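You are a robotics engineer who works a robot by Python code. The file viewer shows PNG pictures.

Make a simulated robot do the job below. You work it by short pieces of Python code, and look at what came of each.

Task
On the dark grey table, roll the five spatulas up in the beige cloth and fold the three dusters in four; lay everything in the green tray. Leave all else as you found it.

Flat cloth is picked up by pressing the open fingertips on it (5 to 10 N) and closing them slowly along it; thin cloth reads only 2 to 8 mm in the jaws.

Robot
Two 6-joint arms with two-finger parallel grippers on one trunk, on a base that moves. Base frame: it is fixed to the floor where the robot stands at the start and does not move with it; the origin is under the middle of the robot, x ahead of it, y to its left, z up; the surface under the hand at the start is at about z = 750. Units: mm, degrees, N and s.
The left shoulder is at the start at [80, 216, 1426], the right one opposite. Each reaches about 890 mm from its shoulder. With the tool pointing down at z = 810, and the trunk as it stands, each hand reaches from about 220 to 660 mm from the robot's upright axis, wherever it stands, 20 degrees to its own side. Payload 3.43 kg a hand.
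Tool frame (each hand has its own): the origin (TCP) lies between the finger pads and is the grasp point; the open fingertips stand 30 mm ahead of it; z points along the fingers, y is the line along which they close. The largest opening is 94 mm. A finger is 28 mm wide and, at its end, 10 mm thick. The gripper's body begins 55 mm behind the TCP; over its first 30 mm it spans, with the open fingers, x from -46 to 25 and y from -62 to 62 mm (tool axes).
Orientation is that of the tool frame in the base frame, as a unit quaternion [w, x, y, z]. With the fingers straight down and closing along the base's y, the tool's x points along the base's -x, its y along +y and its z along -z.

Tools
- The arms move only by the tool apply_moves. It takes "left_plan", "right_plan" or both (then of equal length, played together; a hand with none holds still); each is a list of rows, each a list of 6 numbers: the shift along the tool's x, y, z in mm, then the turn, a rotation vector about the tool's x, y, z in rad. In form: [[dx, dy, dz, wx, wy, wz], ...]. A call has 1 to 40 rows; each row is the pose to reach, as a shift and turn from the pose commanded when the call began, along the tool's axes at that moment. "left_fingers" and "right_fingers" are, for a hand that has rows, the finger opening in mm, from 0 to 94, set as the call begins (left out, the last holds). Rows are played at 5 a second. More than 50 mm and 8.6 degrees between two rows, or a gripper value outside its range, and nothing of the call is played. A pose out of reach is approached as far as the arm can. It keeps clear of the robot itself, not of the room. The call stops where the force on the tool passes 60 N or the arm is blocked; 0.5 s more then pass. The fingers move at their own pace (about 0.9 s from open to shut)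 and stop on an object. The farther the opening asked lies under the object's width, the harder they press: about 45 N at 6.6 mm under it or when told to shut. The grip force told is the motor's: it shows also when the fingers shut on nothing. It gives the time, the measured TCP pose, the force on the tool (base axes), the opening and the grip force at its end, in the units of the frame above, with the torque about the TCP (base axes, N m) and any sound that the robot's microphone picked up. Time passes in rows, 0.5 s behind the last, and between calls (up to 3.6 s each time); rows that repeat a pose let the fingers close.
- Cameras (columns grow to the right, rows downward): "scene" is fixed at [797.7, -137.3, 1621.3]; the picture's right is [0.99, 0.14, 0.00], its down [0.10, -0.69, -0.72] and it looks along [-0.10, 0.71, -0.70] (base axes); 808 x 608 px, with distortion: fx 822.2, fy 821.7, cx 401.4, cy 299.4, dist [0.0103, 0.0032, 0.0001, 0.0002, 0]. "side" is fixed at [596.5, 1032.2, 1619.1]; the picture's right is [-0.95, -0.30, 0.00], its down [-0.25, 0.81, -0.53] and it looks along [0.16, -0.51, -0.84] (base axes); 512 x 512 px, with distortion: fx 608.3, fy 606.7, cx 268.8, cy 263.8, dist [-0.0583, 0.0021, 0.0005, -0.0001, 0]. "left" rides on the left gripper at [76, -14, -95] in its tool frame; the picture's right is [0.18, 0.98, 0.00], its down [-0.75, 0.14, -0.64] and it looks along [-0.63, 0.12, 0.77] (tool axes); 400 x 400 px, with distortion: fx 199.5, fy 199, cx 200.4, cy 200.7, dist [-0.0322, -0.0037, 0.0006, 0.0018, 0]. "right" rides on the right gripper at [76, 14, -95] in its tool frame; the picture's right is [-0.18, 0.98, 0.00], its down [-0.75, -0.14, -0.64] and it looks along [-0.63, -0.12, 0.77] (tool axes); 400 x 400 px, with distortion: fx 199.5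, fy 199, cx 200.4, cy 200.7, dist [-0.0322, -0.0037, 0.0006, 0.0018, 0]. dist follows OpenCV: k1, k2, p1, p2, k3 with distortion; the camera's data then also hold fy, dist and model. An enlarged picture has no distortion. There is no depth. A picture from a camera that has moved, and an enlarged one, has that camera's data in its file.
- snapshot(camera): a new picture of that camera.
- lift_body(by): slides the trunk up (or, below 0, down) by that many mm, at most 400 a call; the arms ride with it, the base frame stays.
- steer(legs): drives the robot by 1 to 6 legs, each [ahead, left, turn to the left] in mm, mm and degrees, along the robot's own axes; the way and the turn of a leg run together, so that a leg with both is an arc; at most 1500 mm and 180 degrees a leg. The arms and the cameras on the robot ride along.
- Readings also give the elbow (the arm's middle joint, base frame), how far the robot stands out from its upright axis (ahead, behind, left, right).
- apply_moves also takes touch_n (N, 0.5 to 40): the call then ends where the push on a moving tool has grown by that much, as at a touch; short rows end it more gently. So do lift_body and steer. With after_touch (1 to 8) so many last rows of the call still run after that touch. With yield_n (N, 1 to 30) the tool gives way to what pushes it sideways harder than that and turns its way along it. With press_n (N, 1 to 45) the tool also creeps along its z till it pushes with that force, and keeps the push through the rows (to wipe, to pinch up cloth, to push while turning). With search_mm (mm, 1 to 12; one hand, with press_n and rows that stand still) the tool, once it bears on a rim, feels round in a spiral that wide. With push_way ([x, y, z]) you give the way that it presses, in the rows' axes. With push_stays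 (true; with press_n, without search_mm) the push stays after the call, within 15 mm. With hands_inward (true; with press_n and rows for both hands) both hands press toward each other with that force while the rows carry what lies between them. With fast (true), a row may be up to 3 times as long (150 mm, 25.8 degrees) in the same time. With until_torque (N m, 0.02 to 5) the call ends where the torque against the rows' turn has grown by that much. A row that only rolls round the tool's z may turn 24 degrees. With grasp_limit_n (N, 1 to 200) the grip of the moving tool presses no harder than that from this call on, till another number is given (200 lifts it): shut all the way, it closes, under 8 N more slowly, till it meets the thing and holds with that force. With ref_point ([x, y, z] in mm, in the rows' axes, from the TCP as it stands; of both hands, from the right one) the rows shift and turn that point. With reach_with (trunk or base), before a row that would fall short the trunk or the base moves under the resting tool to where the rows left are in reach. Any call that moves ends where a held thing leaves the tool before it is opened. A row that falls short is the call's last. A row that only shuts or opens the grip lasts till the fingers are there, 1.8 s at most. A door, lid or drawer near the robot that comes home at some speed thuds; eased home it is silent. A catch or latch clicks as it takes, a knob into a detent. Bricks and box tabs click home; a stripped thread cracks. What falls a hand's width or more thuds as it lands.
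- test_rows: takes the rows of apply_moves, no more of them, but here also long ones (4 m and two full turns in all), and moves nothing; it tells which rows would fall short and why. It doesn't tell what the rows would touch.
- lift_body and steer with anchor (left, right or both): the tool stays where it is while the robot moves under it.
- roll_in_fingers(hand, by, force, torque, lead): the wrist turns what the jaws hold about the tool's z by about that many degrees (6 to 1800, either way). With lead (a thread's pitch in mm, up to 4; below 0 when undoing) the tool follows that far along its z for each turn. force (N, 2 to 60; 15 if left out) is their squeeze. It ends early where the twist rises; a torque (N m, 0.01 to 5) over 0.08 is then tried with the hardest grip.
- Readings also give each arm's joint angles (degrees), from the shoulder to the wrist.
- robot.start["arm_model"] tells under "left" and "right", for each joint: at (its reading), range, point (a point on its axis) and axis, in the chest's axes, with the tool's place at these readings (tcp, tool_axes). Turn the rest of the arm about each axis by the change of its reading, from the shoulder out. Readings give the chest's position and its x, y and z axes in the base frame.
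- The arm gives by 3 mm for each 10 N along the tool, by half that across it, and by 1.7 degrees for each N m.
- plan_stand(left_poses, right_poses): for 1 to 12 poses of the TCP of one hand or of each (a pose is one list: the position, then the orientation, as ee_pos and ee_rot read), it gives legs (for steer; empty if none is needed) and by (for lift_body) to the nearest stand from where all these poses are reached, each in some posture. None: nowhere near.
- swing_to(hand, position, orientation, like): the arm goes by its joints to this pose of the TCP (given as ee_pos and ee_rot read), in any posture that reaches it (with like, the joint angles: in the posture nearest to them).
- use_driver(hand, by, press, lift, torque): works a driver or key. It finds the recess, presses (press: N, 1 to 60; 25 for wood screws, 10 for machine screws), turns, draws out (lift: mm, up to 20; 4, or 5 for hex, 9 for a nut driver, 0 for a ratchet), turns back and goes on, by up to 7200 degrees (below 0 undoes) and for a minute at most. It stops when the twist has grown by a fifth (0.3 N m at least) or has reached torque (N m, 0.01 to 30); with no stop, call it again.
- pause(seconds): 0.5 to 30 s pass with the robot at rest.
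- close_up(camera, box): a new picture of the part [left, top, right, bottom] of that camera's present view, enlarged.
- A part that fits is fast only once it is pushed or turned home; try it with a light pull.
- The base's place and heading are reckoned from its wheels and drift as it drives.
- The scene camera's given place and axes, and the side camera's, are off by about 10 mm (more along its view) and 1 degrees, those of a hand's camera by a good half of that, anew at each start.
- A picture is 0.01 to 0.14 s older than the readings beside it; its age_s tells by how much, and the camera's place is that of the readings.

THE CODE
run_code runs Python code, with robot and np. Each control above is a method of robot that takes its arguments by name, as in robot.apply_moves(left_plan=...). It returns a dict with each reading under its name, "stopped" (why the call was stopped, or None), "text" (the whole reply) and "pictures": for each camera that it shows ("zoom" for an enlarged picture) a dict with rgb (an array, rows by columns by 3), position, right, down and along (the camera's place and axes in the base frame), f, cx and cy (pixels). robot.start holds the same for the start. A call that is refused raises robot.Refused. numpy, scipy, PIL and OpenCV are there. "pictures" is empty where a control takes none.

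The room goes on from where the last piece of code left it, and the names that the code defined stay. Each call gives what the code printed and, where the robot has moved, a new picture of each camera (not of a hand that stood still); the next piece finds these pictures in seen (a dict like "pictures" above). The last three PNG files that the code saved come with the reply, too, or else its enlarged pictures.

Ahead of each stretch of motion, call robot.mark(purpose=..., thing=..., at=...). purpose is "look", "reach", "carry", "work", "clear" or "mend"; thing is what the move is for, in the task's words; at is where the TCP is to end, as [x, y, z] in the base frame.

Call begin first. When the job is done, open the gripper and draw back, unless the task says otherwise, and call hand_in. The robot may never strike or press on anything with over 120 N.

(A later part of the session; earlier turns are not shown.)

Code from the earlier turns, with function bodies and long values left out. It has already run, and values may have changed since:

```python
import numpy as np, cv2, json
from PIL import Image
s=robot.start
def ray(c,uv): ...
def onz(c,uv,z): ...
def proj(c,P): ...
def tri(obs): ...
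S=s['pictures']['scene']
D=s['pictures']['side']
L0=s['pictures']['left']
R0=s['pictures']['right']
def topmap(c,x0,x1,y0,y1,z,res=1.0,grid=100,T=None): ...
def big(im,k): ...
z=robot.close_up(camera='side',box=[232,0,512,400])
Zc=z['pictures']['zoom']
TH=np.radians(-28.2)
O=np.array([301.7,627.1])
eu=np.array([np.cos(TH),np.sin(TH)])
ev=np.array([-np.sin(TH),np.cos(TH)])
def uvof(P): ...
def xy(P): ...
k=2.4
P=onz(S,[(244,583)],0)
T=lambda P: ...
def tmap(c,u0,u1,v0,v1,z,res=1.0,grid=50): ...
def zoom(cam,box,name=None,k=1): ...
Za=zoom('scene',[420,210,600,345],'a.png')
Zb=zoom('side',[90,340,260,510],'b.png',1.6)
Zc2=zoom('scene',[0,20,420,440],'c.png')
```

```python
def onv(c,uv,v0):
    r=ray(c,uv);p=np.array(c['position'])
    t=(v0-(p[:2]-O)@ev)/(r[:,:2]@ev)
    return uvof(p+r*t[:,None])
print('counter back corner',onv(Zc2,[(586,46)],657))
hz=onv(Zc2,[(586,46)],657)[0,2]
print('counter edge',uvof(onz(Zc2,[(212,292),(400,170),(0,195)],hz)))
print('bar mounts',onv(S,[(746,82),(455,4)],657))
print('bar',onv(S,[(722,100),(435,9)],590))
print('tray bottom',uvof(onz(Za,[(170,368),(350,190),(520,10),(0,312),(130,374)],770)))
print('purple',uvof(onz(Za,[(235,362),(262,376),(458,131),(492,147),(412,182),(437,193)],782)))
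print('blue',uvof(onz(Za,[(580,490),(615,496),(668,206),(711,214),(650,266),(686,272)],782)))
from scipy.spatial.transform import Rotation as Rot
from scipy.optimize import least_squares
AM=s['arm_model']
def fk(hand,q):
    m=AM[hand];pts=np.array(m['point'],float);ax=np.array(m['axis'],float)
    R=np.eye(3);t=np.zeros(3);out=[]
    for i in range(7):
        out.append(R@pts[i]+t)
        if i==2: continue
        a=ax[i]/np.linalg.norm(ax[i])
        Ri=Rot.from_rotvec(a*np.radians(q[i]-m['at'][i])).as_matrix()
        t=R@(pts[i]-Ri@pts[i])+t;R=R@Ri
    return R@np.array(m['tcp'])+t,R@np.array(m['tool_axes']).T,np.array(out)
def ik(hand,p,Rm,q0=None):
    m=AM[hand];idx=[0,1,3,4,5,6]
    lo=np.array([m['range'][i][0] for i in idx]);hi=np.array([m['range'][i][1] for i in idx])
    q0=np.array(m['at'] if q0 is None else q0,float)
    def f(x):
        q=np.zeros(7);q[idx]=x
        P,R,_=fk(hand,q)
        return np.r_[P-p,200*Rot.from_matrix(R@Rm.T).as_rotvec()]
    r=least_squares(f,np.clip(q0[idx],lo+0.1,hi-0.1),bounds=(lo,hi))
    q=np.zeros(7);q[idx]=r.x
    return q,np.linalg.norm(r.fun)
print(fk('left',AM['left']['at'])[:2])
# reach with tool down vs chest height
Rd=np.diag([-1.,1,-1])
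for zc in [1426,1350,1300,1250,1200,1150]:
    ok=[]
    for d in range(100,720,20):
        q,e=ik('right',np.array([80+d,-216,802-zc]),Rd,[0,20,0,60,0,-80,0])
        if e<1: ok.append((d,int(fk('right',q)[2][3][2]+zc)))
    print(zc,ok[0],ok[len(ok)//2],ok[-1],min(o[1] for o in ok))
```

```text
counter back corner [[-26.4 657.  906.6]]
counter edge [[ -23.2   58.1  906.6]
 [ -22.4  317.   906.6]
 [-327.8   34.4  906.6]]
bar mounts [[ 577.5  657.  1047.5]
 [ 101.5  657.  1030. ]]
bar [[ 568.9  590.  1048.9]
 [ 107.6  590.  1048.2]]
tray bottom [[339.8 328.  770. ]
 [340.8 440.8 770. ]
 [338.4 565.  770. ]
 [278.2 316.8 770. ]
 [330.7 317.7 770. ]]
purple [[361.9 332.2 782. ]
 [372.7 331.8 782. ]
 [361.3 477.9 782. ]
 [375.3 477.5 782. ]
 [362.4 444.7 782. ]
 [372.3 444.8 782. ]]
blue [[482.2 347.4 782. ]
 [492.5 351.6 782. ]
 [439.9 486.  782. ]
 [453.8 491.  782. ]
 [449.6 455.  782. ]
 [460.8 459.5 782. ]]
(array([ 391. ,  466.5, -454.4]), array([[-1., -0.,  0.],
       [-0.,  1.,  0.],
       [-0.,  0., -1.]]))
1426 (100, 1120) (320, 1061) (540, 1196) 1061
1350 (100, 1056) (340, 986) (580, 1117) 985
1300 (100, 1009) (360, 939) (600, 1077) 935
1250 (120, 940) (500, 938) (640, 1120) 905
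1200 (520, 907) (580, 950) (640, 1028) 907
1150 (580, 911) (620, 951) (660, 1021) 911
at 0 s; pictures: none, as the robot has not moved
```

```python
from scipy.spatial.transform import Slerp
from scipy.interpolate import CubicSpline, PchipInterpolator
ST={'r':s}
def RT():
    return np.array([[eu[0],ev[0],0],[eu[1],ev[1],0],[0,0,1.]])
def q2R(q): return Rot.from_quat([q[1],q[2],q[3],q[0]]).as_matrix()
def R2q(R):
    q=Rot.from_matrix(R).as_quat();return [q[3],q[0],q[1],q[2]]
def poseB(h):
    r=ST['r'];return np.array(r[h+'_ee_pos'],float),q2R(r[h+'_ee_rot'])
def pose(h):
    p,R=poseB(h);return uvof(p)[0],RT().T@R
RD=np.array([[0,-1,0],[-1,0,0],[0,0,-1.]]).T
def ori(yaw=0,tilt=0,tdir=90):
    # yaw about vertical (0: closing along u, camera on the near side); fingers lean by tilt toward direction tdir (deg from +u)
    d=np.array([np.cos(np.radians(tdir)),np.sin(np.radians(tdir)),0])
    ax=np.cross([0,0,-1.],d)
    return Rot.from_rotvec(ax*np.radians(tilt)).as_matrix()@Rot.from_euler('z',yaw,degrees=True).as_matrix()@RD
def curve(p0,R0_,wps,blend=25):
    # dense path through waypoints with rounded corners
    P=[np.array(p0,float)];Rs=[R0_]
    for w in wps:
        P.append(np.array(w[0],float));Rs.append(Rs[-1] if w[1] is None else w[1])
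    return np.array(P),Rs
def sample(h,wps,step=40,astep=7.5,n=None,ease=True,smooth=True,start=None):
    p0,R0_=pose(h) if start is None else start
    P,Rs=curve(p0,R0_,wps)
    rot=Rot.from_matrix(np.array(Rs))
    seg=[max(np.linalg.norm(P[i+1]-P[i])/(wps[i][2] if len(wps[i])>2 else step),np.degrees((rot[i].inv()*rot[i+1]).magnitude())/astep,1e-3) for i in range(len(P)-1)]
    t=np.r_[0,np.cumsum(seg)]
    fP=PchipInterpolator(t,P) if (smooth and len(P)>2) else (lambda x: np.stack([np.interp(x,t,P[:,k]) for k in range(3)],-1))
    sl=Slerp(t,rot)
    N=n or max(1,int(np.ceil(t[-1]+(1 if ease and t[-1]>1.5 else 0))))
    while True:
        x=np.arange(1,N+1)/N
        if ease and N>=3:
            w=np.ones(N);w[0]=w[-1]=0.5
            x=np.cumsum(w)/w.sum()
        tt=np.clip(x*t[-1],0,t[-1])
        PP=fP(tt);RR=sl(tt)
        dp=np.linalg.norm(np.diff(np.r_[[p0],PP],axis=0),axis=1).max()
        al=Rot.concatenate([Rot.from_matrix(R0_[None]),RR])
        da=np.degrees((al[:-1].inv()*al[1:]).magnitude()).max()
        if (dp<48.5 and da<8.3) or n: break
        N+=1
    return PP,RR.as_matrix()
def torows(h,PP,RR):
    p0,R0_=pose(h)
    return [[float(v) for v in np.r_[R0_.T@(p-p0),Rot.from_matrix(R0_.T@R).as_rotvec()]] for p,R in zip(PP,RR)]
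def plan(left=None,right=None,hold=0,**kw):
    W={h:w for h,w in (('left',left),('right',right)) if w is not None}
    N=max(len(sample(h,w,**kw)[0]) for h,w in W.items())
    kw=dict(kw);kw['n']=N
    out={}
    for h,w in W.items():
        rows=torows(h,*sample(h,w,**kw));out[h+'_plan']=rows+[rows[-1]]*hold
    return out
def upd(r,pr=True):
    ST['r']={**ST['r'],**r}
    if pr: show(r)
    return r
def show(r=None):
    r=ST['r']
    print('t',r['time_s'],'stopped',r['stopped'],'chest z',r['chest position'][2])
    for h in ('left','right'):
        p,R=pose(h)
        print(' ',h,p,'z',np.round(R[:,2],2).tolist(),'y',np.round(R[:,1],2).tolist(),'F',RT().T@np.array(r[h+'_wrist_force']),'w',r[h+'_grip_width'],'g',r[h+'_grasp_force'],'q',r[h+'_joint angles'],'elb',uvof(r[h+'_elbow'])[0])
    for l in r['text'].split('\n'):
        if any(k in l.lower() for k in ('sound','short','heard','thud','click','left the','slip')): print('  !',l)
def go(left=None,right=None,lf=None,rf=None,hold=0,step=40,astep=7.5,ease=True,smooth=True,n=None,pr=True,**kw):
    a=plan(left,right,hold=hold,step=step,astep=astep,ease=ease,smooth=smooth,n=n)
    if lf is not None: a['left_fingers']=lf
    if rf is not None: a['right_fingers']=rf
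    return upd(robot.apply_moves(**a,**kw),pr)
def test(left=None,right=None,**kw):
    r=robot.test_rows(**plan(left,right,**kw));print(r['text']);return r
def mark(purpose,thing,at): robot.mark(purpose=purpose,thing=thing,at=[float(x) for x in xy(at)[0]])
print(pose('left'),pose('right'))
print(ori(-61.8).round(2))
LP=uvof([430,230,1160])[0];RP=uvof([470,39,1020])[0]
test(left=[(LP,ori(-61.8,40,28.2))],right=[(RP,ori(-61.8,15,28.2))])
```

```text
(array([154.9, -99.1, 971. ]), array([[-0.9, -0.5,  0. ],
       [-0.5,  0.9,  0. ],
       [ 0. ,  0. , -1. ]])) (array([ 416.5, -443.7,  909.1]), array([[-0.9, -0.5,  0. ],
       [-0.5,  0.9,  0. ],
       [ 0. ,  0. , -1. ]]))
[[-0.9 -0.5  0. ]
 [-0.5  0.9  0. ]
 [ 0.   0.  -1. ]]
left hand would fall short: row 2, 3, 4, 8, 9 (row 2: joint 5 at its end (1 is at the shoulder); short by 40.0 mm and 5.0 degrees; the last pose is in reach with the trunk moved by 50.0 mm; with reach_with the robot looks for a place from which the rows are in reach)
at 0 s; pictures: scene, side
```

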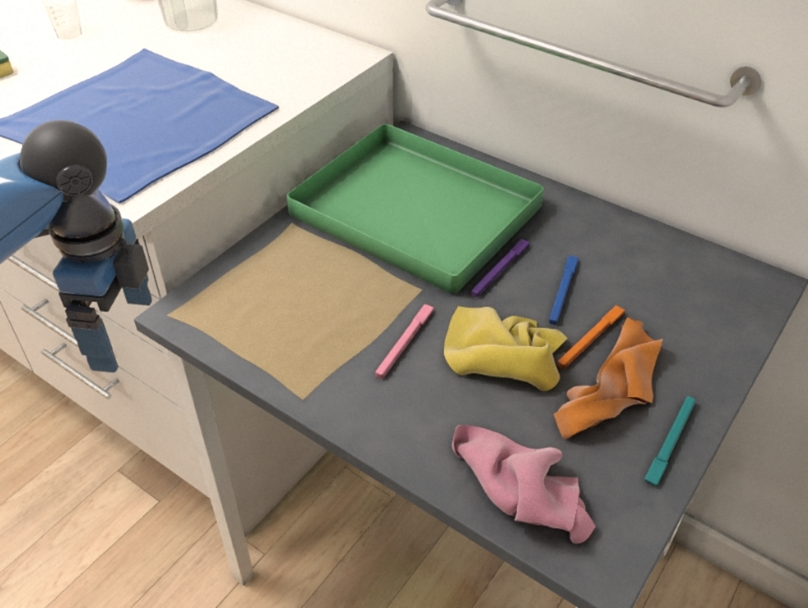

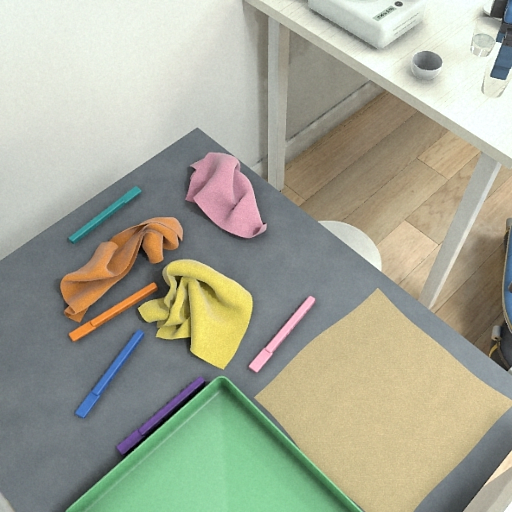

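```python
LP=uvof([460,230,1160])[0]
wl=[(uvof([440,430,1010])[0],ori(-61.8,25,50)),(LP,ori(-61.8,52,28.2))]
wr=[(RP,ori(-61.8,15,28.2))]
r=test(left=wl,right=wr)
if 'short' not in r['text']:
    mark('reach','spatulas (hands up for the drive)',RP)
    go(left=wl,right=wr,rf=50)
    robot.mark(purpose='reach',thing='spatulas (drive to the grey table)',at=[470,309,1020])
    r=upd(robot.steer(legs=[[0,270,0]]));print(r['text'])
```

```text
left hand would fall short: row 12 (row 12: joint 3 at its end (1 is at the shoulder); short by 20.0 mm and 2.0 degrees; the last pose is in reach with the trunk moved by 50.0 mm; with reach_with the robot looks for a place from which the rows are in reach)
at 0 s; pictures: scene, side
```

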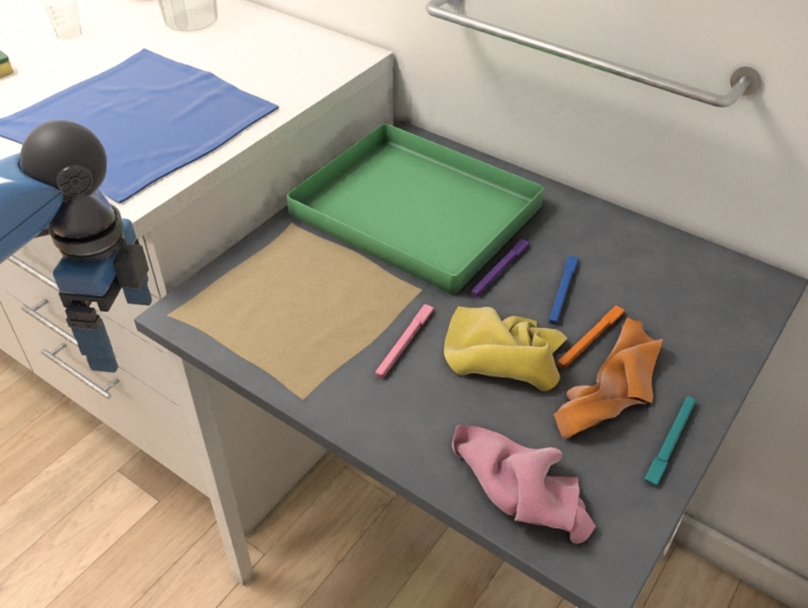

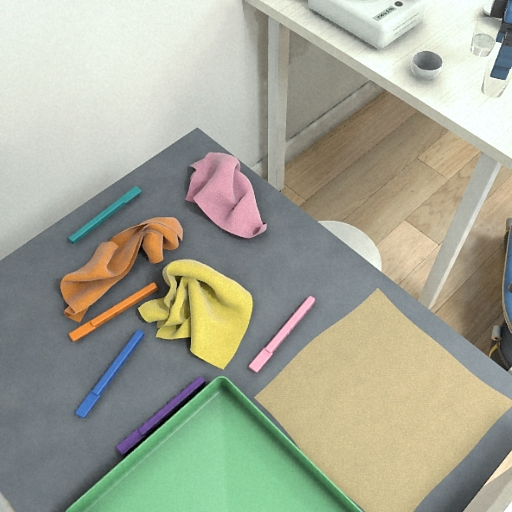

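```python
LP=uvof([495,230,1140])[0]
wl=[(uvof([445,430,1010])[0],ori(-61.8,25,50)),(LP,ori(-61.8,48,28.2))]
r=test(left=wl,right=wr)
if 'short' not in r['text']:
    mark('reach','spatulas (hands up for the drive)',RP)
    go(left=wl,right=wr,rf=50)
    robot.mark(purpose='reach',thing='spatulas (drive to the grey table)',at=[470,309,1020])
    r=upd(robot.steer(legs=[[0,270,0]]));print(r['text'])
```

```text
every row is in reach
t 2.7 stopped None chest z 1425.9
  left [ 358.2 -259.2 1140.3] z [0.65, 0.35, -0.67] y [-0.47, 0.88, 0.0] F [ 2.3  2.6 -0.5] w 94.1 g 0.0 q [3.0, -1.7, 0.0, 140.6, 2.3, -91.0, -2.0] elb [  21.3 -453.9 1063. ]
  right [ 426.3 -439.1 1020.5] z [0.23, 0.12, -0.97] y [-0.47, 0.88, -0.0] F [ 0.5  1.3 -1.4] w 49.8 g 0.0 q [-37.2, 15.2, 0.0, 105.9, -9.7, -108.8, 32.9] elb [ 257.3 -729.  1086. ]
t 5.4 stopped None chest z 1425.9
  left [ 229.5  -19.9 1139.6] z [0.65, 0.35, -0.67] y [-0.47, 0.88, -0.0] F [2.8 1.3 0.1] w 94.1 g 0.1 q [3.2, -1.7, 0.0, 140.6, 2.5, -91.0, -2.2] elb [-105.8 -216.8 1063. ]
  right [ 298.5 -200.2 1019.9] z [0.23, 0.12, -0.97] y [-0.48, 0.88, -0.0] F [-1.2  3.5 -0.8] w 49.8 g 0.0 q [-37.2, 15.2, 0.0, 105.8, -9.7, -108.8, 33.0] elb [ 131.1 -491.5 1086. ]
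time_s: 5.4
left_ee_pos: [494.6, 501.1, 1139.6]
left_ee_rot: [0.406, -0.001, 0.914, 0.0]
left_wrist_force: [3.1, -0.2, 0.1]
left_moment: [-0.08, 0.13, -0.09]
left_grip_width: 94.1
left_grasp_force: 0.1
left_joint angles: [3.2, -1.7, 0.0, 140.6, 2.5, -91.0, -2.2]
left_elbow: [106.0, 486.0, 1063.0]
right_ee_pos: [470.2, 309.6, 1019.9]
right_ee_rot: [0.131, -0.002, 0.991, -0.001]
right_wrist_force: [0.6, 3.6, -0.8]
right_moment: [-0.44, 0.03, -0.21]
right_grip_width: 49.8
right_grasp_force: 0.0
right_joint angles: [-37.2, 15.2, 0.0, 105.8, -9.7, -108.8, 33.0]
right_elbow: [185.0, 132.0, 1086.0]
trunk travel left (down, up): [-758.0, 82.0]
robot x, y, heading: [0.7, 268.1, 0.3]
stands out: [530.0, 380.0, 350.0, 360.0]
chest position: [0.8, 269.6, 1425.9]
chest axes: [[1.0, 0.0036, -0.0002], [-0.0036, 1.0, -0.001], [0.0002, 0.001, 1.0]]
at 5 s; pictures: scene, right, left, side
```

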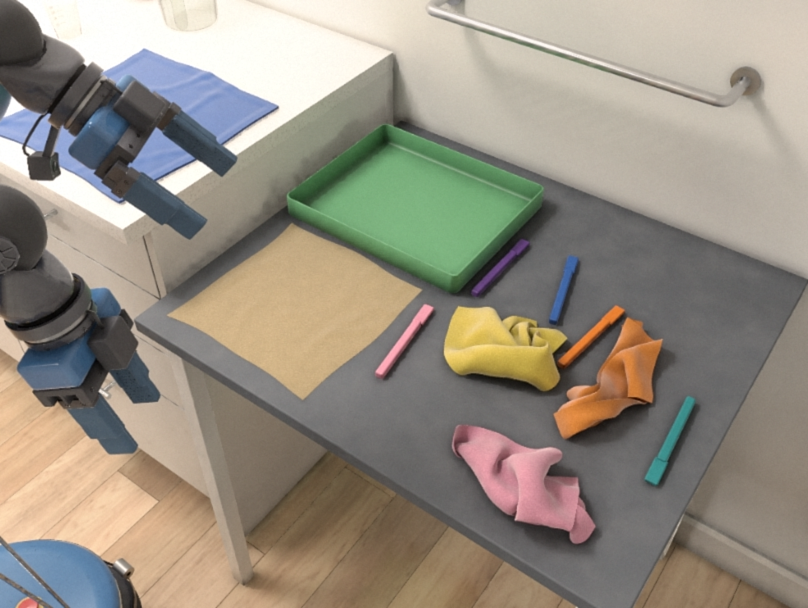

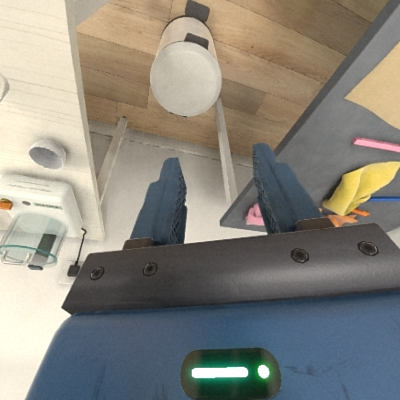

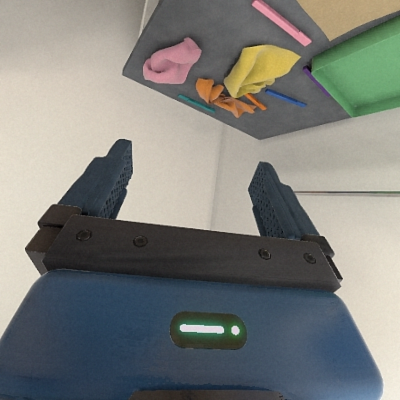

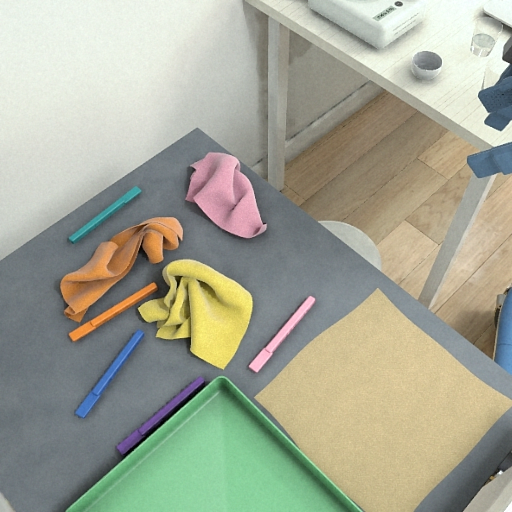

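```python
Zb1=zoom('scene',[0,470,200,608],'a.png')
Zb2=zoom('side',[412,250,512,512],'b.png',1.5)
for zz in (150,200,250,300):
    P=onz(S,[(0,545),(50,540),(90,552),(112,578),(122,605),(124,560),(133,572),(141,605)],zz)-[0.7,268.1,0]
    print(zz,P[:,:2].round().tolist(),np.hypot(P[:,0],P[:,1]).round())
    P=onz(D,[(511,288),(500,302),(494,340),(494,362)],zz)-[0.7,268.1,0]
    print('   ',P[:,:2].round().tolist())
```

```text
150 [[-96.0, 296.0], [-4.0, 320.0], [84.0, 306.0], [147.0, 261.0], [186.0, 213.0], [156.0, 299.0], [182.0, 278.0], [221.0, 218.0]] [312. 320. 318. 300. 283. 337. 332. 310.]
    [[197.0, -249.0], [223.0, -194.0], [226.0, -72.0], [219.0, -8.0]]
200 [[-66.0, 272.0], [23.0, 295.0], [108.0, 282.0], [169.0, 238.0], [207.0, 192.0], [177.0, 275.0], [203.0, 255.0], [241.0, 196.0]] [280. 296. 302. 292. 282. 328. 326. 311.]
    [[211.0, -215.0], [235.0, -162.0], [239.0, -43.0], [232.0, 18.0]]
250 [[-35.0, 249.0], [50.0, 271.0], [132.0, 258.0], [191.0, 216.0], [228.0, 171.0], [199.0, 251.0], [224.0, 232.0], [260.0, 175.0]] [251. 275. 290. 288. 285. 321. 322. 314.]
    [[224.0, -180.0], [248.0, -129.0], [251.0, -15.0], [245.0, 45.0]]
300 [[-5.0, 225.0], [77.0, 246.0], [157.0, 234.0], [214.0, 193.0], [249.0, 150.0], [221.0, 227.0], [245.0, 208.0], [280.0, 154.0]] [225. 258. 281. 288. 290. 317. 321. 320.]
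    [[238.0, -146.0], [261.0, -96.0], [264.0, 13.0], [258.0, 71.0]]
at 5 s; pictures: a.png, b.png
```

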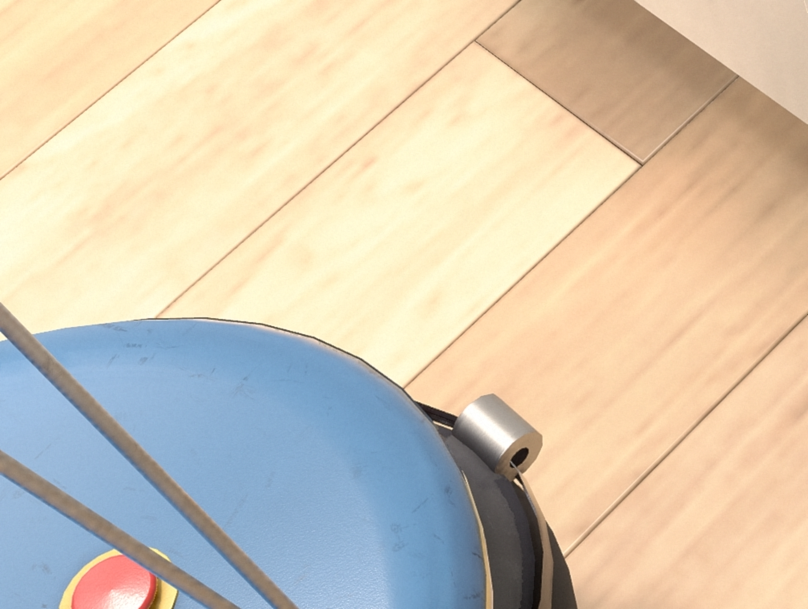

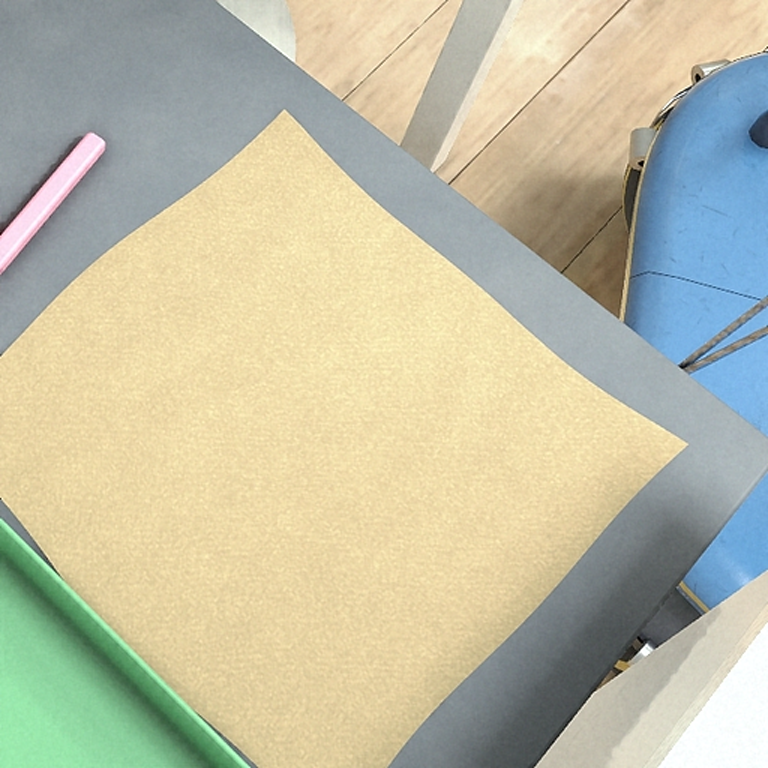

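```python
R1=seen['right']
print('pedal',uvof(onz(R1,[(189,1),(210,8),(185,15)],25)),uvof(onz(R1,[(178,17),(200,19)],10)))
rx,ry,rh=ST['r']['robot x, y, heading']
tgt=xy([-8,-282])[0];th=np.radians(61.8-rh)
d=tgt-[rx,ry];c,sn=np.cos(np.radians(rh)),np.sin(np.radians(rh));d=np.array([c*d[0]+sn*d[1],-sn*d[0]+c*d[1]])
def V(t): return np.array([[np.sin(t)/t,-(1-np.cos(t))/t],[(1-np.cos(t))/t,np.sin(t)/t]])
tw=np.linalg.solve(V(th),d);print(tw,np.degrees(th))
obs={'wleg':(322,-445),'gleg':(60,22),'pedal':(366,-145),'pedal2':(366,-235),'pedal3':(366,-190)}
for f in np.linspace(0.01,1,8):
    p=np.array([rx,ry])+V(th*f)@tw*f;a=np.radians(rh)+th*f
    Rm=np.array([[np.cos(a),-np.sin(a)],[np.sin(a),np.cos(a)]])
    cs=uvof([p+Rm@np.array(m) for m in ((105,180),(105,-180),(-210,0),(-50,-90),(105,0))])
    print(round(f,2),uvof(p)[0],{k:int(np.linalg.norm(cs-o,axis=1).min()-170) for k,o in obs.items()},'counter',int(22-cs[:,1].max()-170))
```

```text
pedal [[ 353.2 -183.3   25. ]
 [ 348.5  -97.8   25. ]
 [ 399.8 -186.7   25. ]] [[ 417.5 -211.8   10. ]
 [ 396.7 -123.1   10. ]]
[206.4  15.7] 61.50000000000001
0.01 [ -93.9 -457.5] {'wleg': 94, 'gleg': 139, 'pedal': 281, 'pedal2': 236, 'pedal3': 257} counter 101
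0.15 [ -70.7 -439.7] {'wleg': 42, 'gleg': 130, 'pedal': 252, 'pedal2': 202, 'pedal3': 229} counter 85
0.29 [ -50.5 -418.6] {'wleg': 0, 'gleg': 123, 'pedal': 215, 'pedal2': 144, 'pedal3': 179} counter 70
0.43 [ -33.7 -394.6] {'wleg': -18, 'gleg': 121, 'pedal': 158, 'pedal2': 90, 'pedal3': 122} counter 57
0.58 [ -20.7 -368.4] {'wleg': -6, 'gleg': 122, 'pedal': 104, 'pedal2': 44, 'pedal3': 72} counter 46
0.72 [ -11.8 -340.6] {'wleg': 29, 'gleg': 95, 'pedal': 59, 'pedal2': 14, 'pedal3': 33} counter 38
0.86 [  -7.2 -311.7] {'wleg': 79, 'gleg': 65, 'pedal': 30, 'pedal2': 9, 'pedal3': 15} counter 32
1.0 [  -7.1 -282.5] {'wleg': 94, 'gleg': 40, 'pedal': 25, 'pedal2': 31, 'pedal3': 23} counter 29
at 5 s; pictures: none, as the robot has not moved
```

```python
obs={'wleg':(322,-445),'gleg':(60,22),'pedal':(350,-120),'pedal2':(350,-235),'pedal3':(350,-180)}
def legs_to(pts):
    p=np.array(ST['r']['robot x, y, heading'][:2]);a=np.radians(ST['r']['robot x, y, heading'][2]);legs=[]
    for (u,v,hd) in pts:
        t=np.radians(hd)-a
        if abs(t)<1e-4:t=1e-4
        Ra=np.array([[np.cos(a),-np.sin(a)],[np.sin(a),np.cos(a)]])
        tw=np.linalg.solve(V(t),Ra.T@(xy([u,v])[0]-p))
        legs.append([float(tw[0]),float(tw[1]),float(np.degrees(t))])
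        for f in np.linspace(0.01,1,6):
            pp=p+Ra@V(t*f)@tw*f;b=a+t*f
            Rm=np.array([[np.cos(b),-np.sin(b)],[np.sin(b),np.cos(b)]])
            cs=uvof([pp+Rm@np.array(m) for m in ((105,180),(105,-180),(-210,0),(-50,-90),(105,0))])
            print(round(f,2),uvof(pp)[0],{k:int(np.linalg.norm(cs-o,axis=1).min()-170) for k,o in obs.items()},'counter',int(22-cs[:,1].max()-170))
        p=xy([u,v])[0];a+=t
    return legs
legs=legs_to([(-100,-350,52),(-25,-285,61.8)]);print(legs)
```

```text
0.01 [ -95.2 -457.6] {'wleg': 96, 'gleg': 140, 'pedal': 285, 'pedal2': 222, 'pedal3': 249} counter 101
0.21 [ -88.3 -436.4] {'wleg': 54, 'gleg': 140, 'pedal': 265, 'pedal2': 196, 'pedal3': 234} counter 82
0.41 [ -85.4 -414.4] {'wleg': 32, 'gleg': 151, 'pedal': 233, 'pedal2': 146, 'pedal3': 186} counter 69
0.6 [ -86.4 -392.2] {'wleg': 36, 'gleg': 166, 'pedal': 185, 'pedal2': 106, 'pedal3': 141} counter 62
0.8 [ -91.3 -370.5] {'wleg': 66, 'gleg': 145, 'pedal': 148, 'pedal2': 85, 'pedal3': 111} counter 62
1.0 [-100. -350.] {'wleg': 112, 'gleg': 131, 'pedal': 129, 'pedal2': 88, 'pedal3': 102} counter 67
0.01 [ -99.2 -349.4] {'wleg': 112, 'gleg': 130, 'pedal': 128, 'pedal2': 87, 'pedal3': 101} counter 67
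0.21 [ -83.5 -337.6] {'wleg': 113, 'gleg': 114, 'pedal': 107, 'pedal2': 72, 'pedal3': 83} counter 61
0.41 [ -68.2 -325.2] {'wleg': 117, 'gleg': 98, 'pedal': 87, 'pedal2': 58, 'pedal3': 65} counter 54
0.6 [ -53.4 -312.3] {'wleg': 123, 'gleg': 82, 'pedal': 68, 'pedal2': 47, 'pedal3': 50} counter 47
0.8 [ -38.9 -298.9] {'wleg': 118, 'gleg': 66, 'pedal': 50, 'pedal2': 38, 'pedal3': 36} counter 39
1.0 [ -25. -285.] {'wleg': 109, 'gleg': 49, 'pedal': 34, 'pedal2': 32, 'pedal3': 24} counter 32
[[88.69812865801906, 69.18780763177693, 51.7], [71.25554062138488, -69.25819050967404, 9.799999999999995]]
at 5 s; pictures: none, as the robot has not moved
```

```python
mark('reach','spatulas (drive to the grey table)',[-65,185,1020])
r=upd(robot.steer(legs=legs));print(r['robot x, y, heading'],uvof(r['robot x, y, heading'][:2]),r['stands out'])
```

```text
t 9.7 stopped None chest z 1425.9
  left [-240.4  213.8 1139.6] z [0.02, 0.74, -0.67] y [-1.0, 0.03, -0.0] F [-0.3  2.5  0.3] w 94.1 g 0.1 q [3.2, -1.7, 0.0, 140.6, 2.5, -91.0, -2.2] elb [-238.9 -175.9 1063. ]
  right [ -49.9  183.2 1019.6] z [0.01, 0.26, -0.97] y [-1.0, 0.03, -0.0] F [-1.5  2.2 -1. ] w 49.8 g 0.1 q [-37.1, 15.2, 0.0, 105.8, -9.7, -108.8, 32.9] elb [ 117.  -107.6 1086. ]
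[146.6, 385.2, 60.1] [[ -22.4 -286.5]] [530.0, 390.0, 380.0, 380.0]
at 10 s; pictures: scene, right, left, side
```

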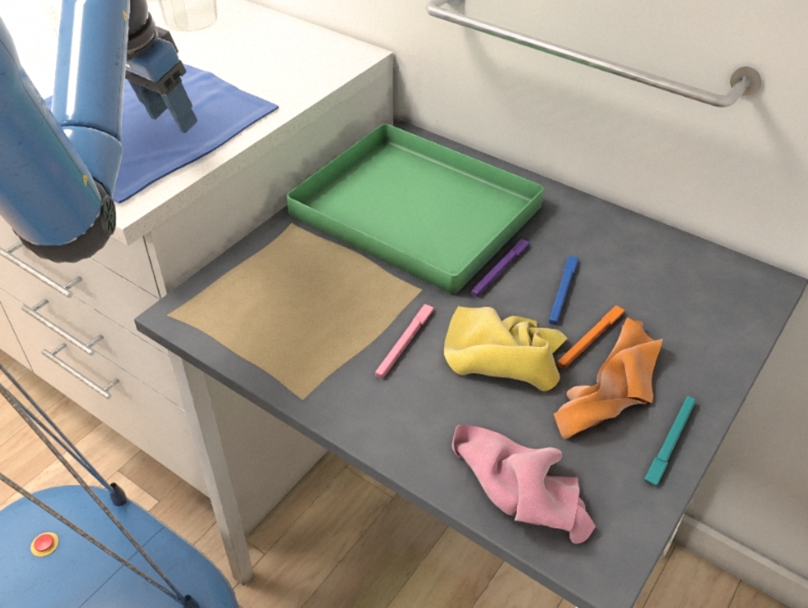

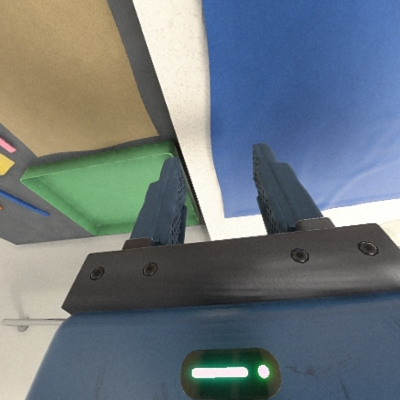

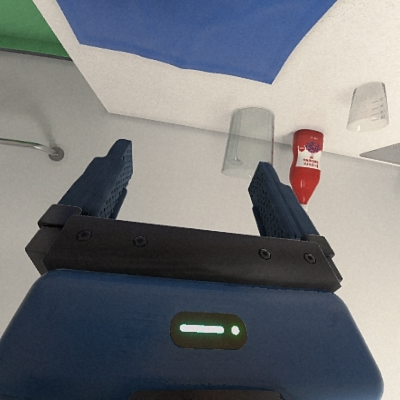

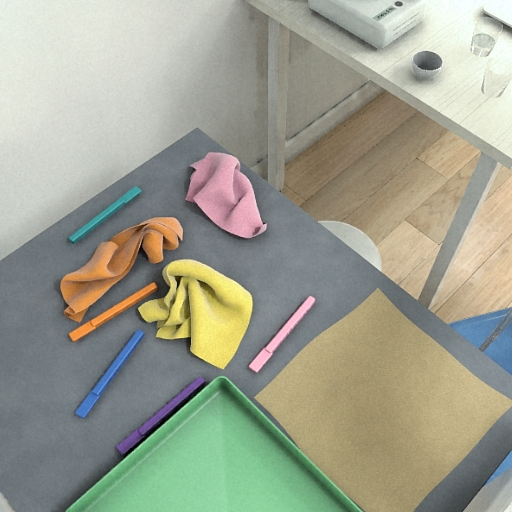

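```python
wl=[((-235,290,1290),ori(0,85,90))]
wr=[((150,190,1015),ori(4,15,94)),((337,195,985),ori(8,12,98))]
r=test(left=wl,right=wr)
CAL=[]
def keep(tag):
    d={'tag':tag,'r':dict(ST['r']),'pics':{c:robot.snapshot(camera=c)['pictures'][c] for c in ('scene','side','right','left')}}
    CAL.append(d);return d
def zoomat(cam,P,half,name=None,k=1):
    c=S if cam=='scene' else D
    uv=proj(c,xy(P))[0]
    H,W=c['rgb'].shape[:2];hx=half*W/H
    x0=np.clip(uv[0]-hx,0,W-2*hx);y0=np.clip(uv[1]-half,0,H-2*half)
    return zoom(cam,[x0,y0,x0+2*hx,y0+2*half],name,k)
if 'short' not in r['text']:
    mark('reach','pink spatula',[337,195,802])
    go(left=wl,right=wr,rf=36)
    d=keep('hi');p,R=pose('right');d['zs']=zoomat('scene',p+R[:,2]*20,51);d['zd']=zoomat('side',p+R[:,2]*20,43)
    upd(robot.lift_body(by=-100))
    d=keep('lo');p,R=pose('right');d['zs']=zoomat('scene',p+R[:,2]*20,51,'a.png');d['zd']=zoomat('side',p+R[:,2]*20,43,'b.png',1.5)
    Image.fromarray(big(d['pics']['right']['rgb'],2.4)).save('c.png')
```

```text
every row is in reach
t 12.3 stopped None chest z 1425.9
  left [-235.3  289.  1290.6] z [-0.0, 1.0, -0.09] y [-1.0, -0.0, 0.0] F [ 0.2  2.8 -1.5] w 94.1 g 0.0 q [1.0, 5.9, 0.0, 139.0, -0.7, -59.8, 0.4] elb [-237.2 -128.4 1069. ]
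  right [336.9 194.2 985.4] z [-0.03, 0.21, -0.98] y [-0.99, -0.14, 0.0] F [-1.8  1.4 -0.2] w 36.0 g 0.0 q [20.8, 9.5, 0.0, 107.5, 6.5, -106.7, -28.1] elb [ 229.8 -125.4 1075. ]
t 14.0 stopped None chest z 1325.9
  left [-235.8  288.4 1190.9] z [-0.0, 1.0, -0.08] y [-1.0, -0.0, 0.0] F [-0.1  2.5  1.6] w 94.1 g 0.0 q [1.1, 5.9, 0.0, 139.1, -0.7, -59.9, 0.4] elb [-237.2 -128.4  969. ]
  right [336.5 194.2 885.4] z [-0.03, 0.21, -0.98] y [-0.99, -0.14, 0.0] F [-1.5  0.3 -0.2] w 36.0 g 0.0 q [20.7, 9.5, 0.0, 107.6, 6.4, -106.6, -28.0] elb [ 228.9 -125.8  975. ]
at 14 s; pictures: scene, right, left, side, a.png, b.png, c.png
```

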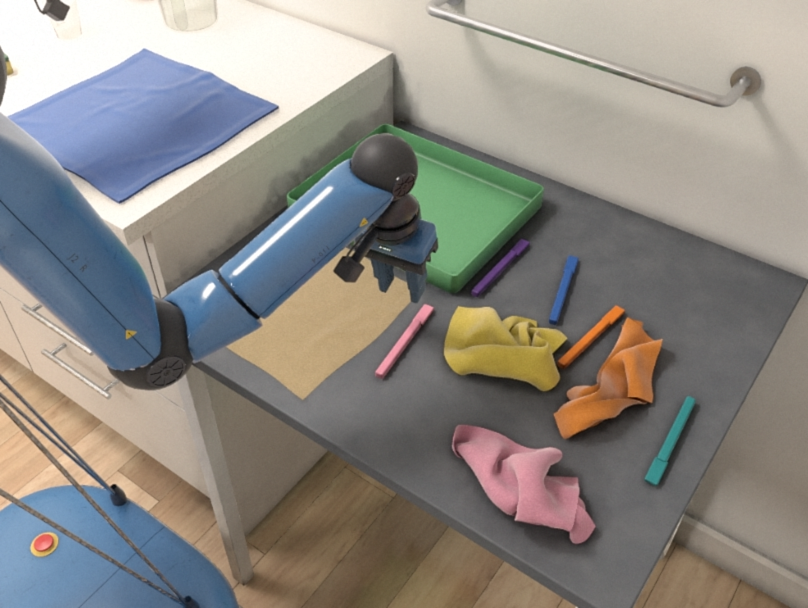

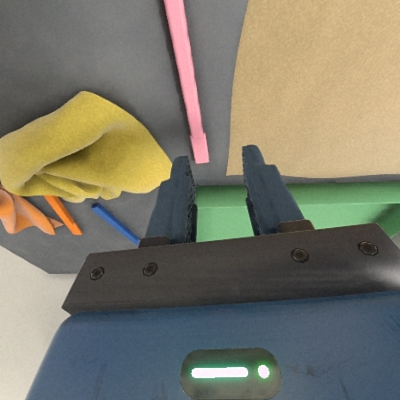

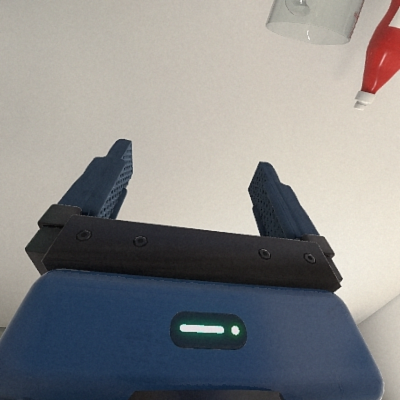

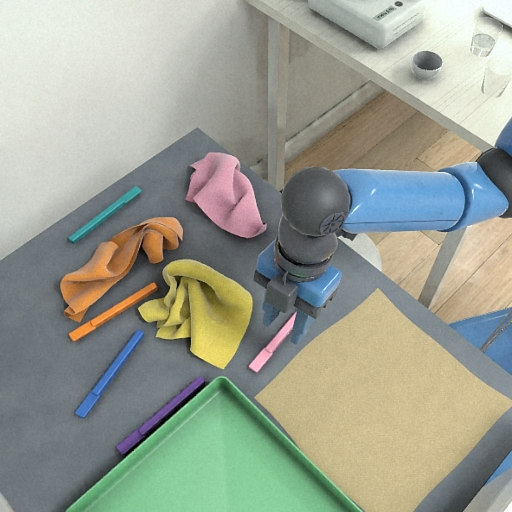

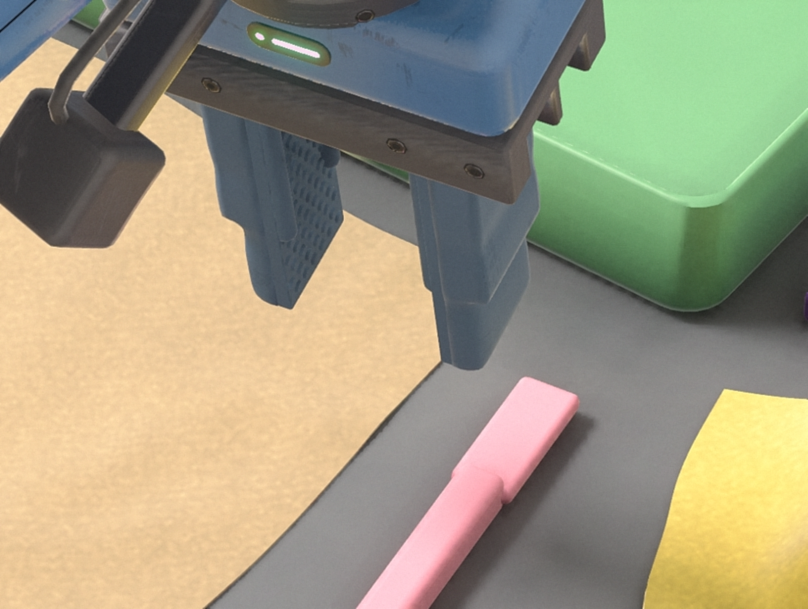

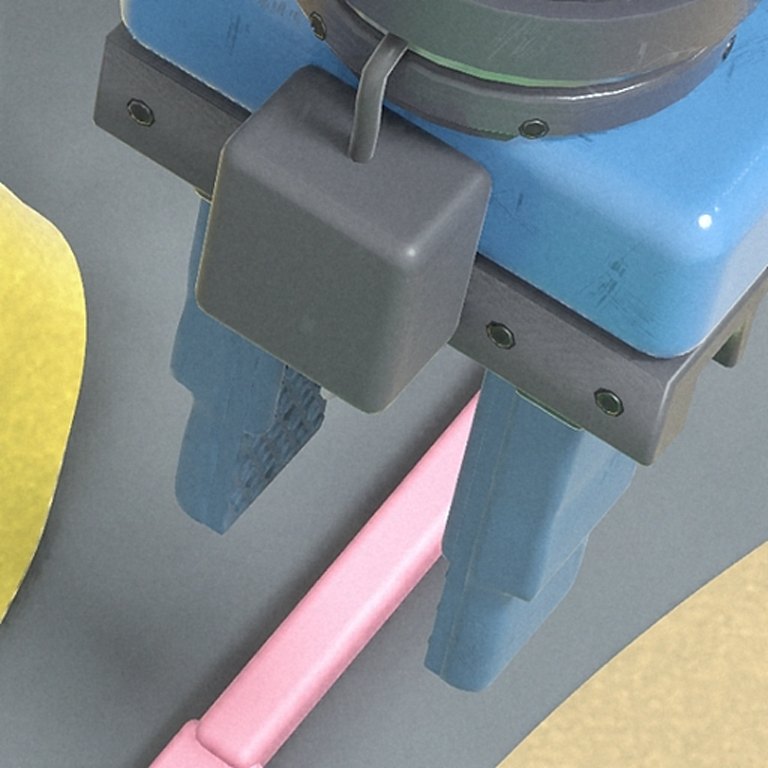

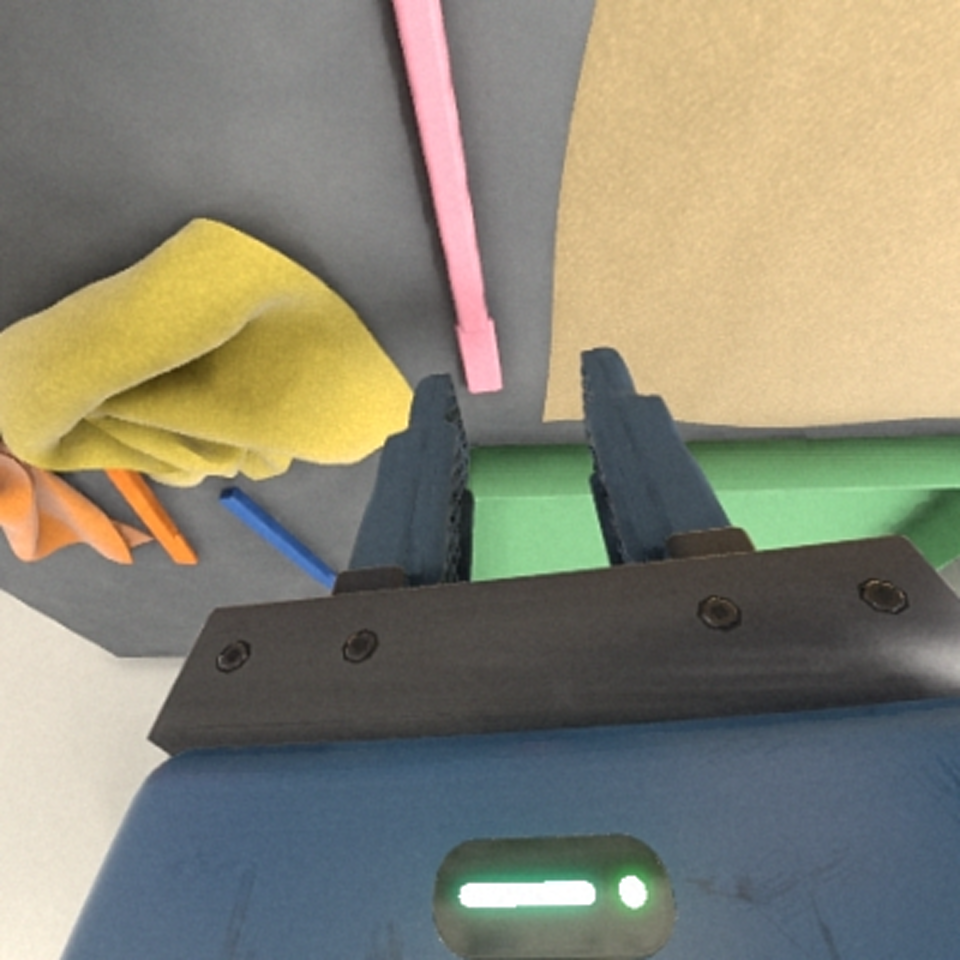

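```python
d=CAL[0]
Image.fromarray(d['zs']['rgb']).save('a.png');Image.fromarray(big(d['zd']['rgb'],1.5)).save('b.png');Image.fromarray(big(d['pics']['right']['rgb'],2.4)).save('c.png')
def toolpt(r,h,p): return np.array(r[h+'_ee_pos'])+np.array(p,float).reshape(-1,3)@q2R(r[h+'_ee_rot']).T
np.set_printoptions(precision=1,suppress=True)
for d in CAL:
    P=toolpt(d['r'],'right',[(14,18,30),(14,-18,30),(-14,18,30),(-14,-18,30)])
    print(d['tag'],proj(d['zs'],P).round().tolist(),(proj(d['zd'],P)*1.5).round().tolist(),(proj(d['pics']['right'],P)*2.4).round().tolist())
```

```text
hi [[304.0, 361.0], [456.0, 414.0], [366.0, 267.0], [516.0, 318.0]] [[534.0, 447.0], [332.0, 319.0], [423.0, 559.0], [218.0, 427.0]] [[530.0, 364.0], [407.0, 386.0], [541.0, 444.0], [431.0, 461.0]]
lo [[310.0, 355.0], [453.0, 409.0], [368.0, 262.0], [510.0, 314.0]] [[522.0, 433.0], [341.0, 312.0], [421.0, 540.0], [238.0, 416.0]] [[531.0, 364.0], [407.0, 385.0], [541.0, 443.0], [431.0, 460.0]]
at 14 s; pictures: a.png, b.png, c.png
```

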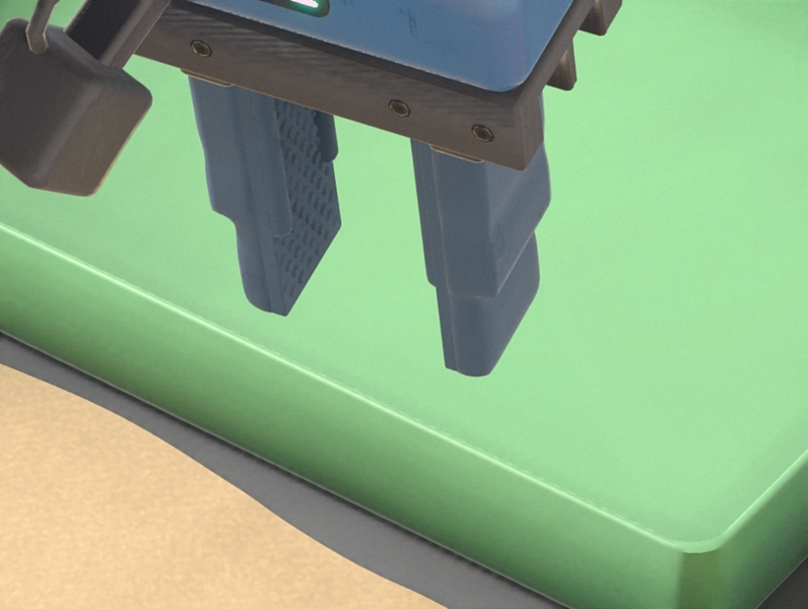

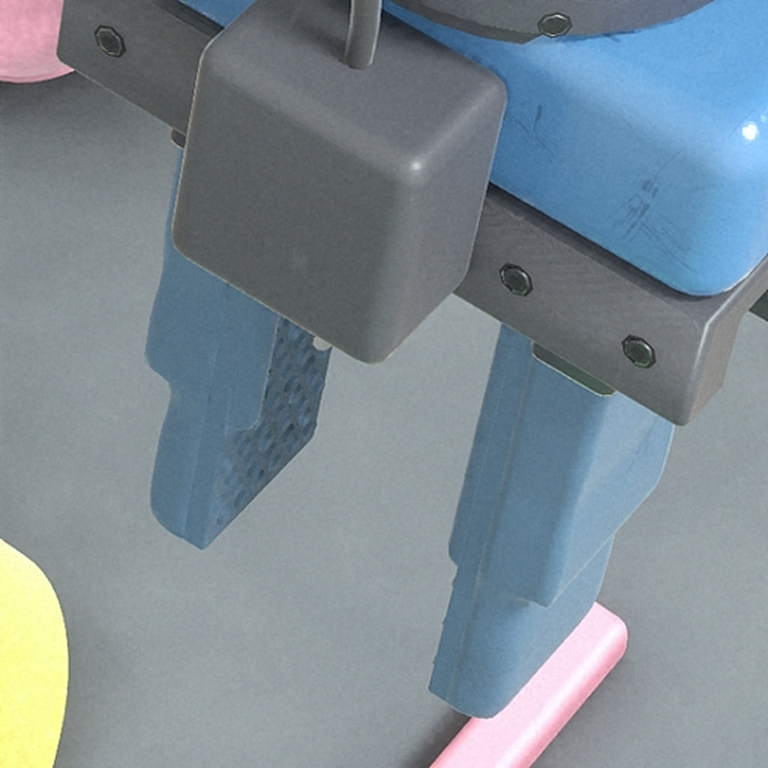

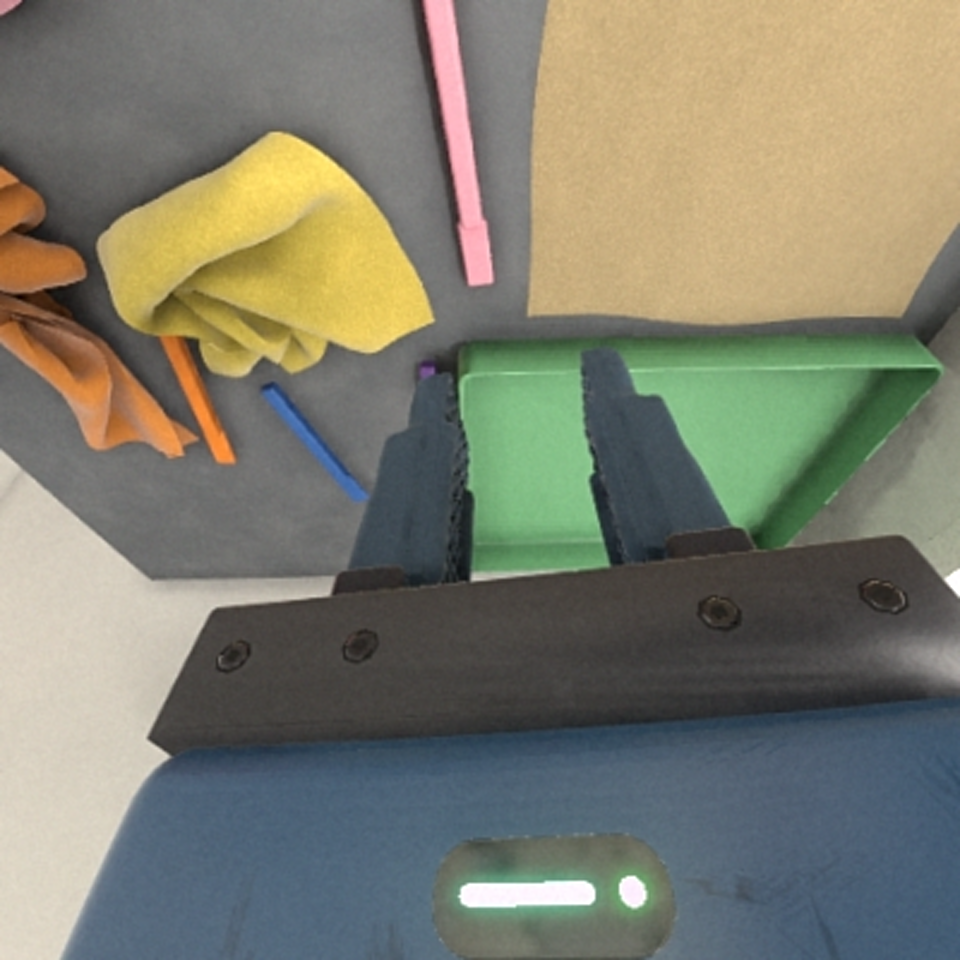

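```python
Z1=zoom('scene',[530,240,730,390],'a.png')
Z2=zoom('side',[50,170,230,350],'b.png',1.6)
Z3=zoom('scene',[270,270,470,420],'c.png')
```

```text
at 14 s; pictures: a.png, b.png, c.png
```

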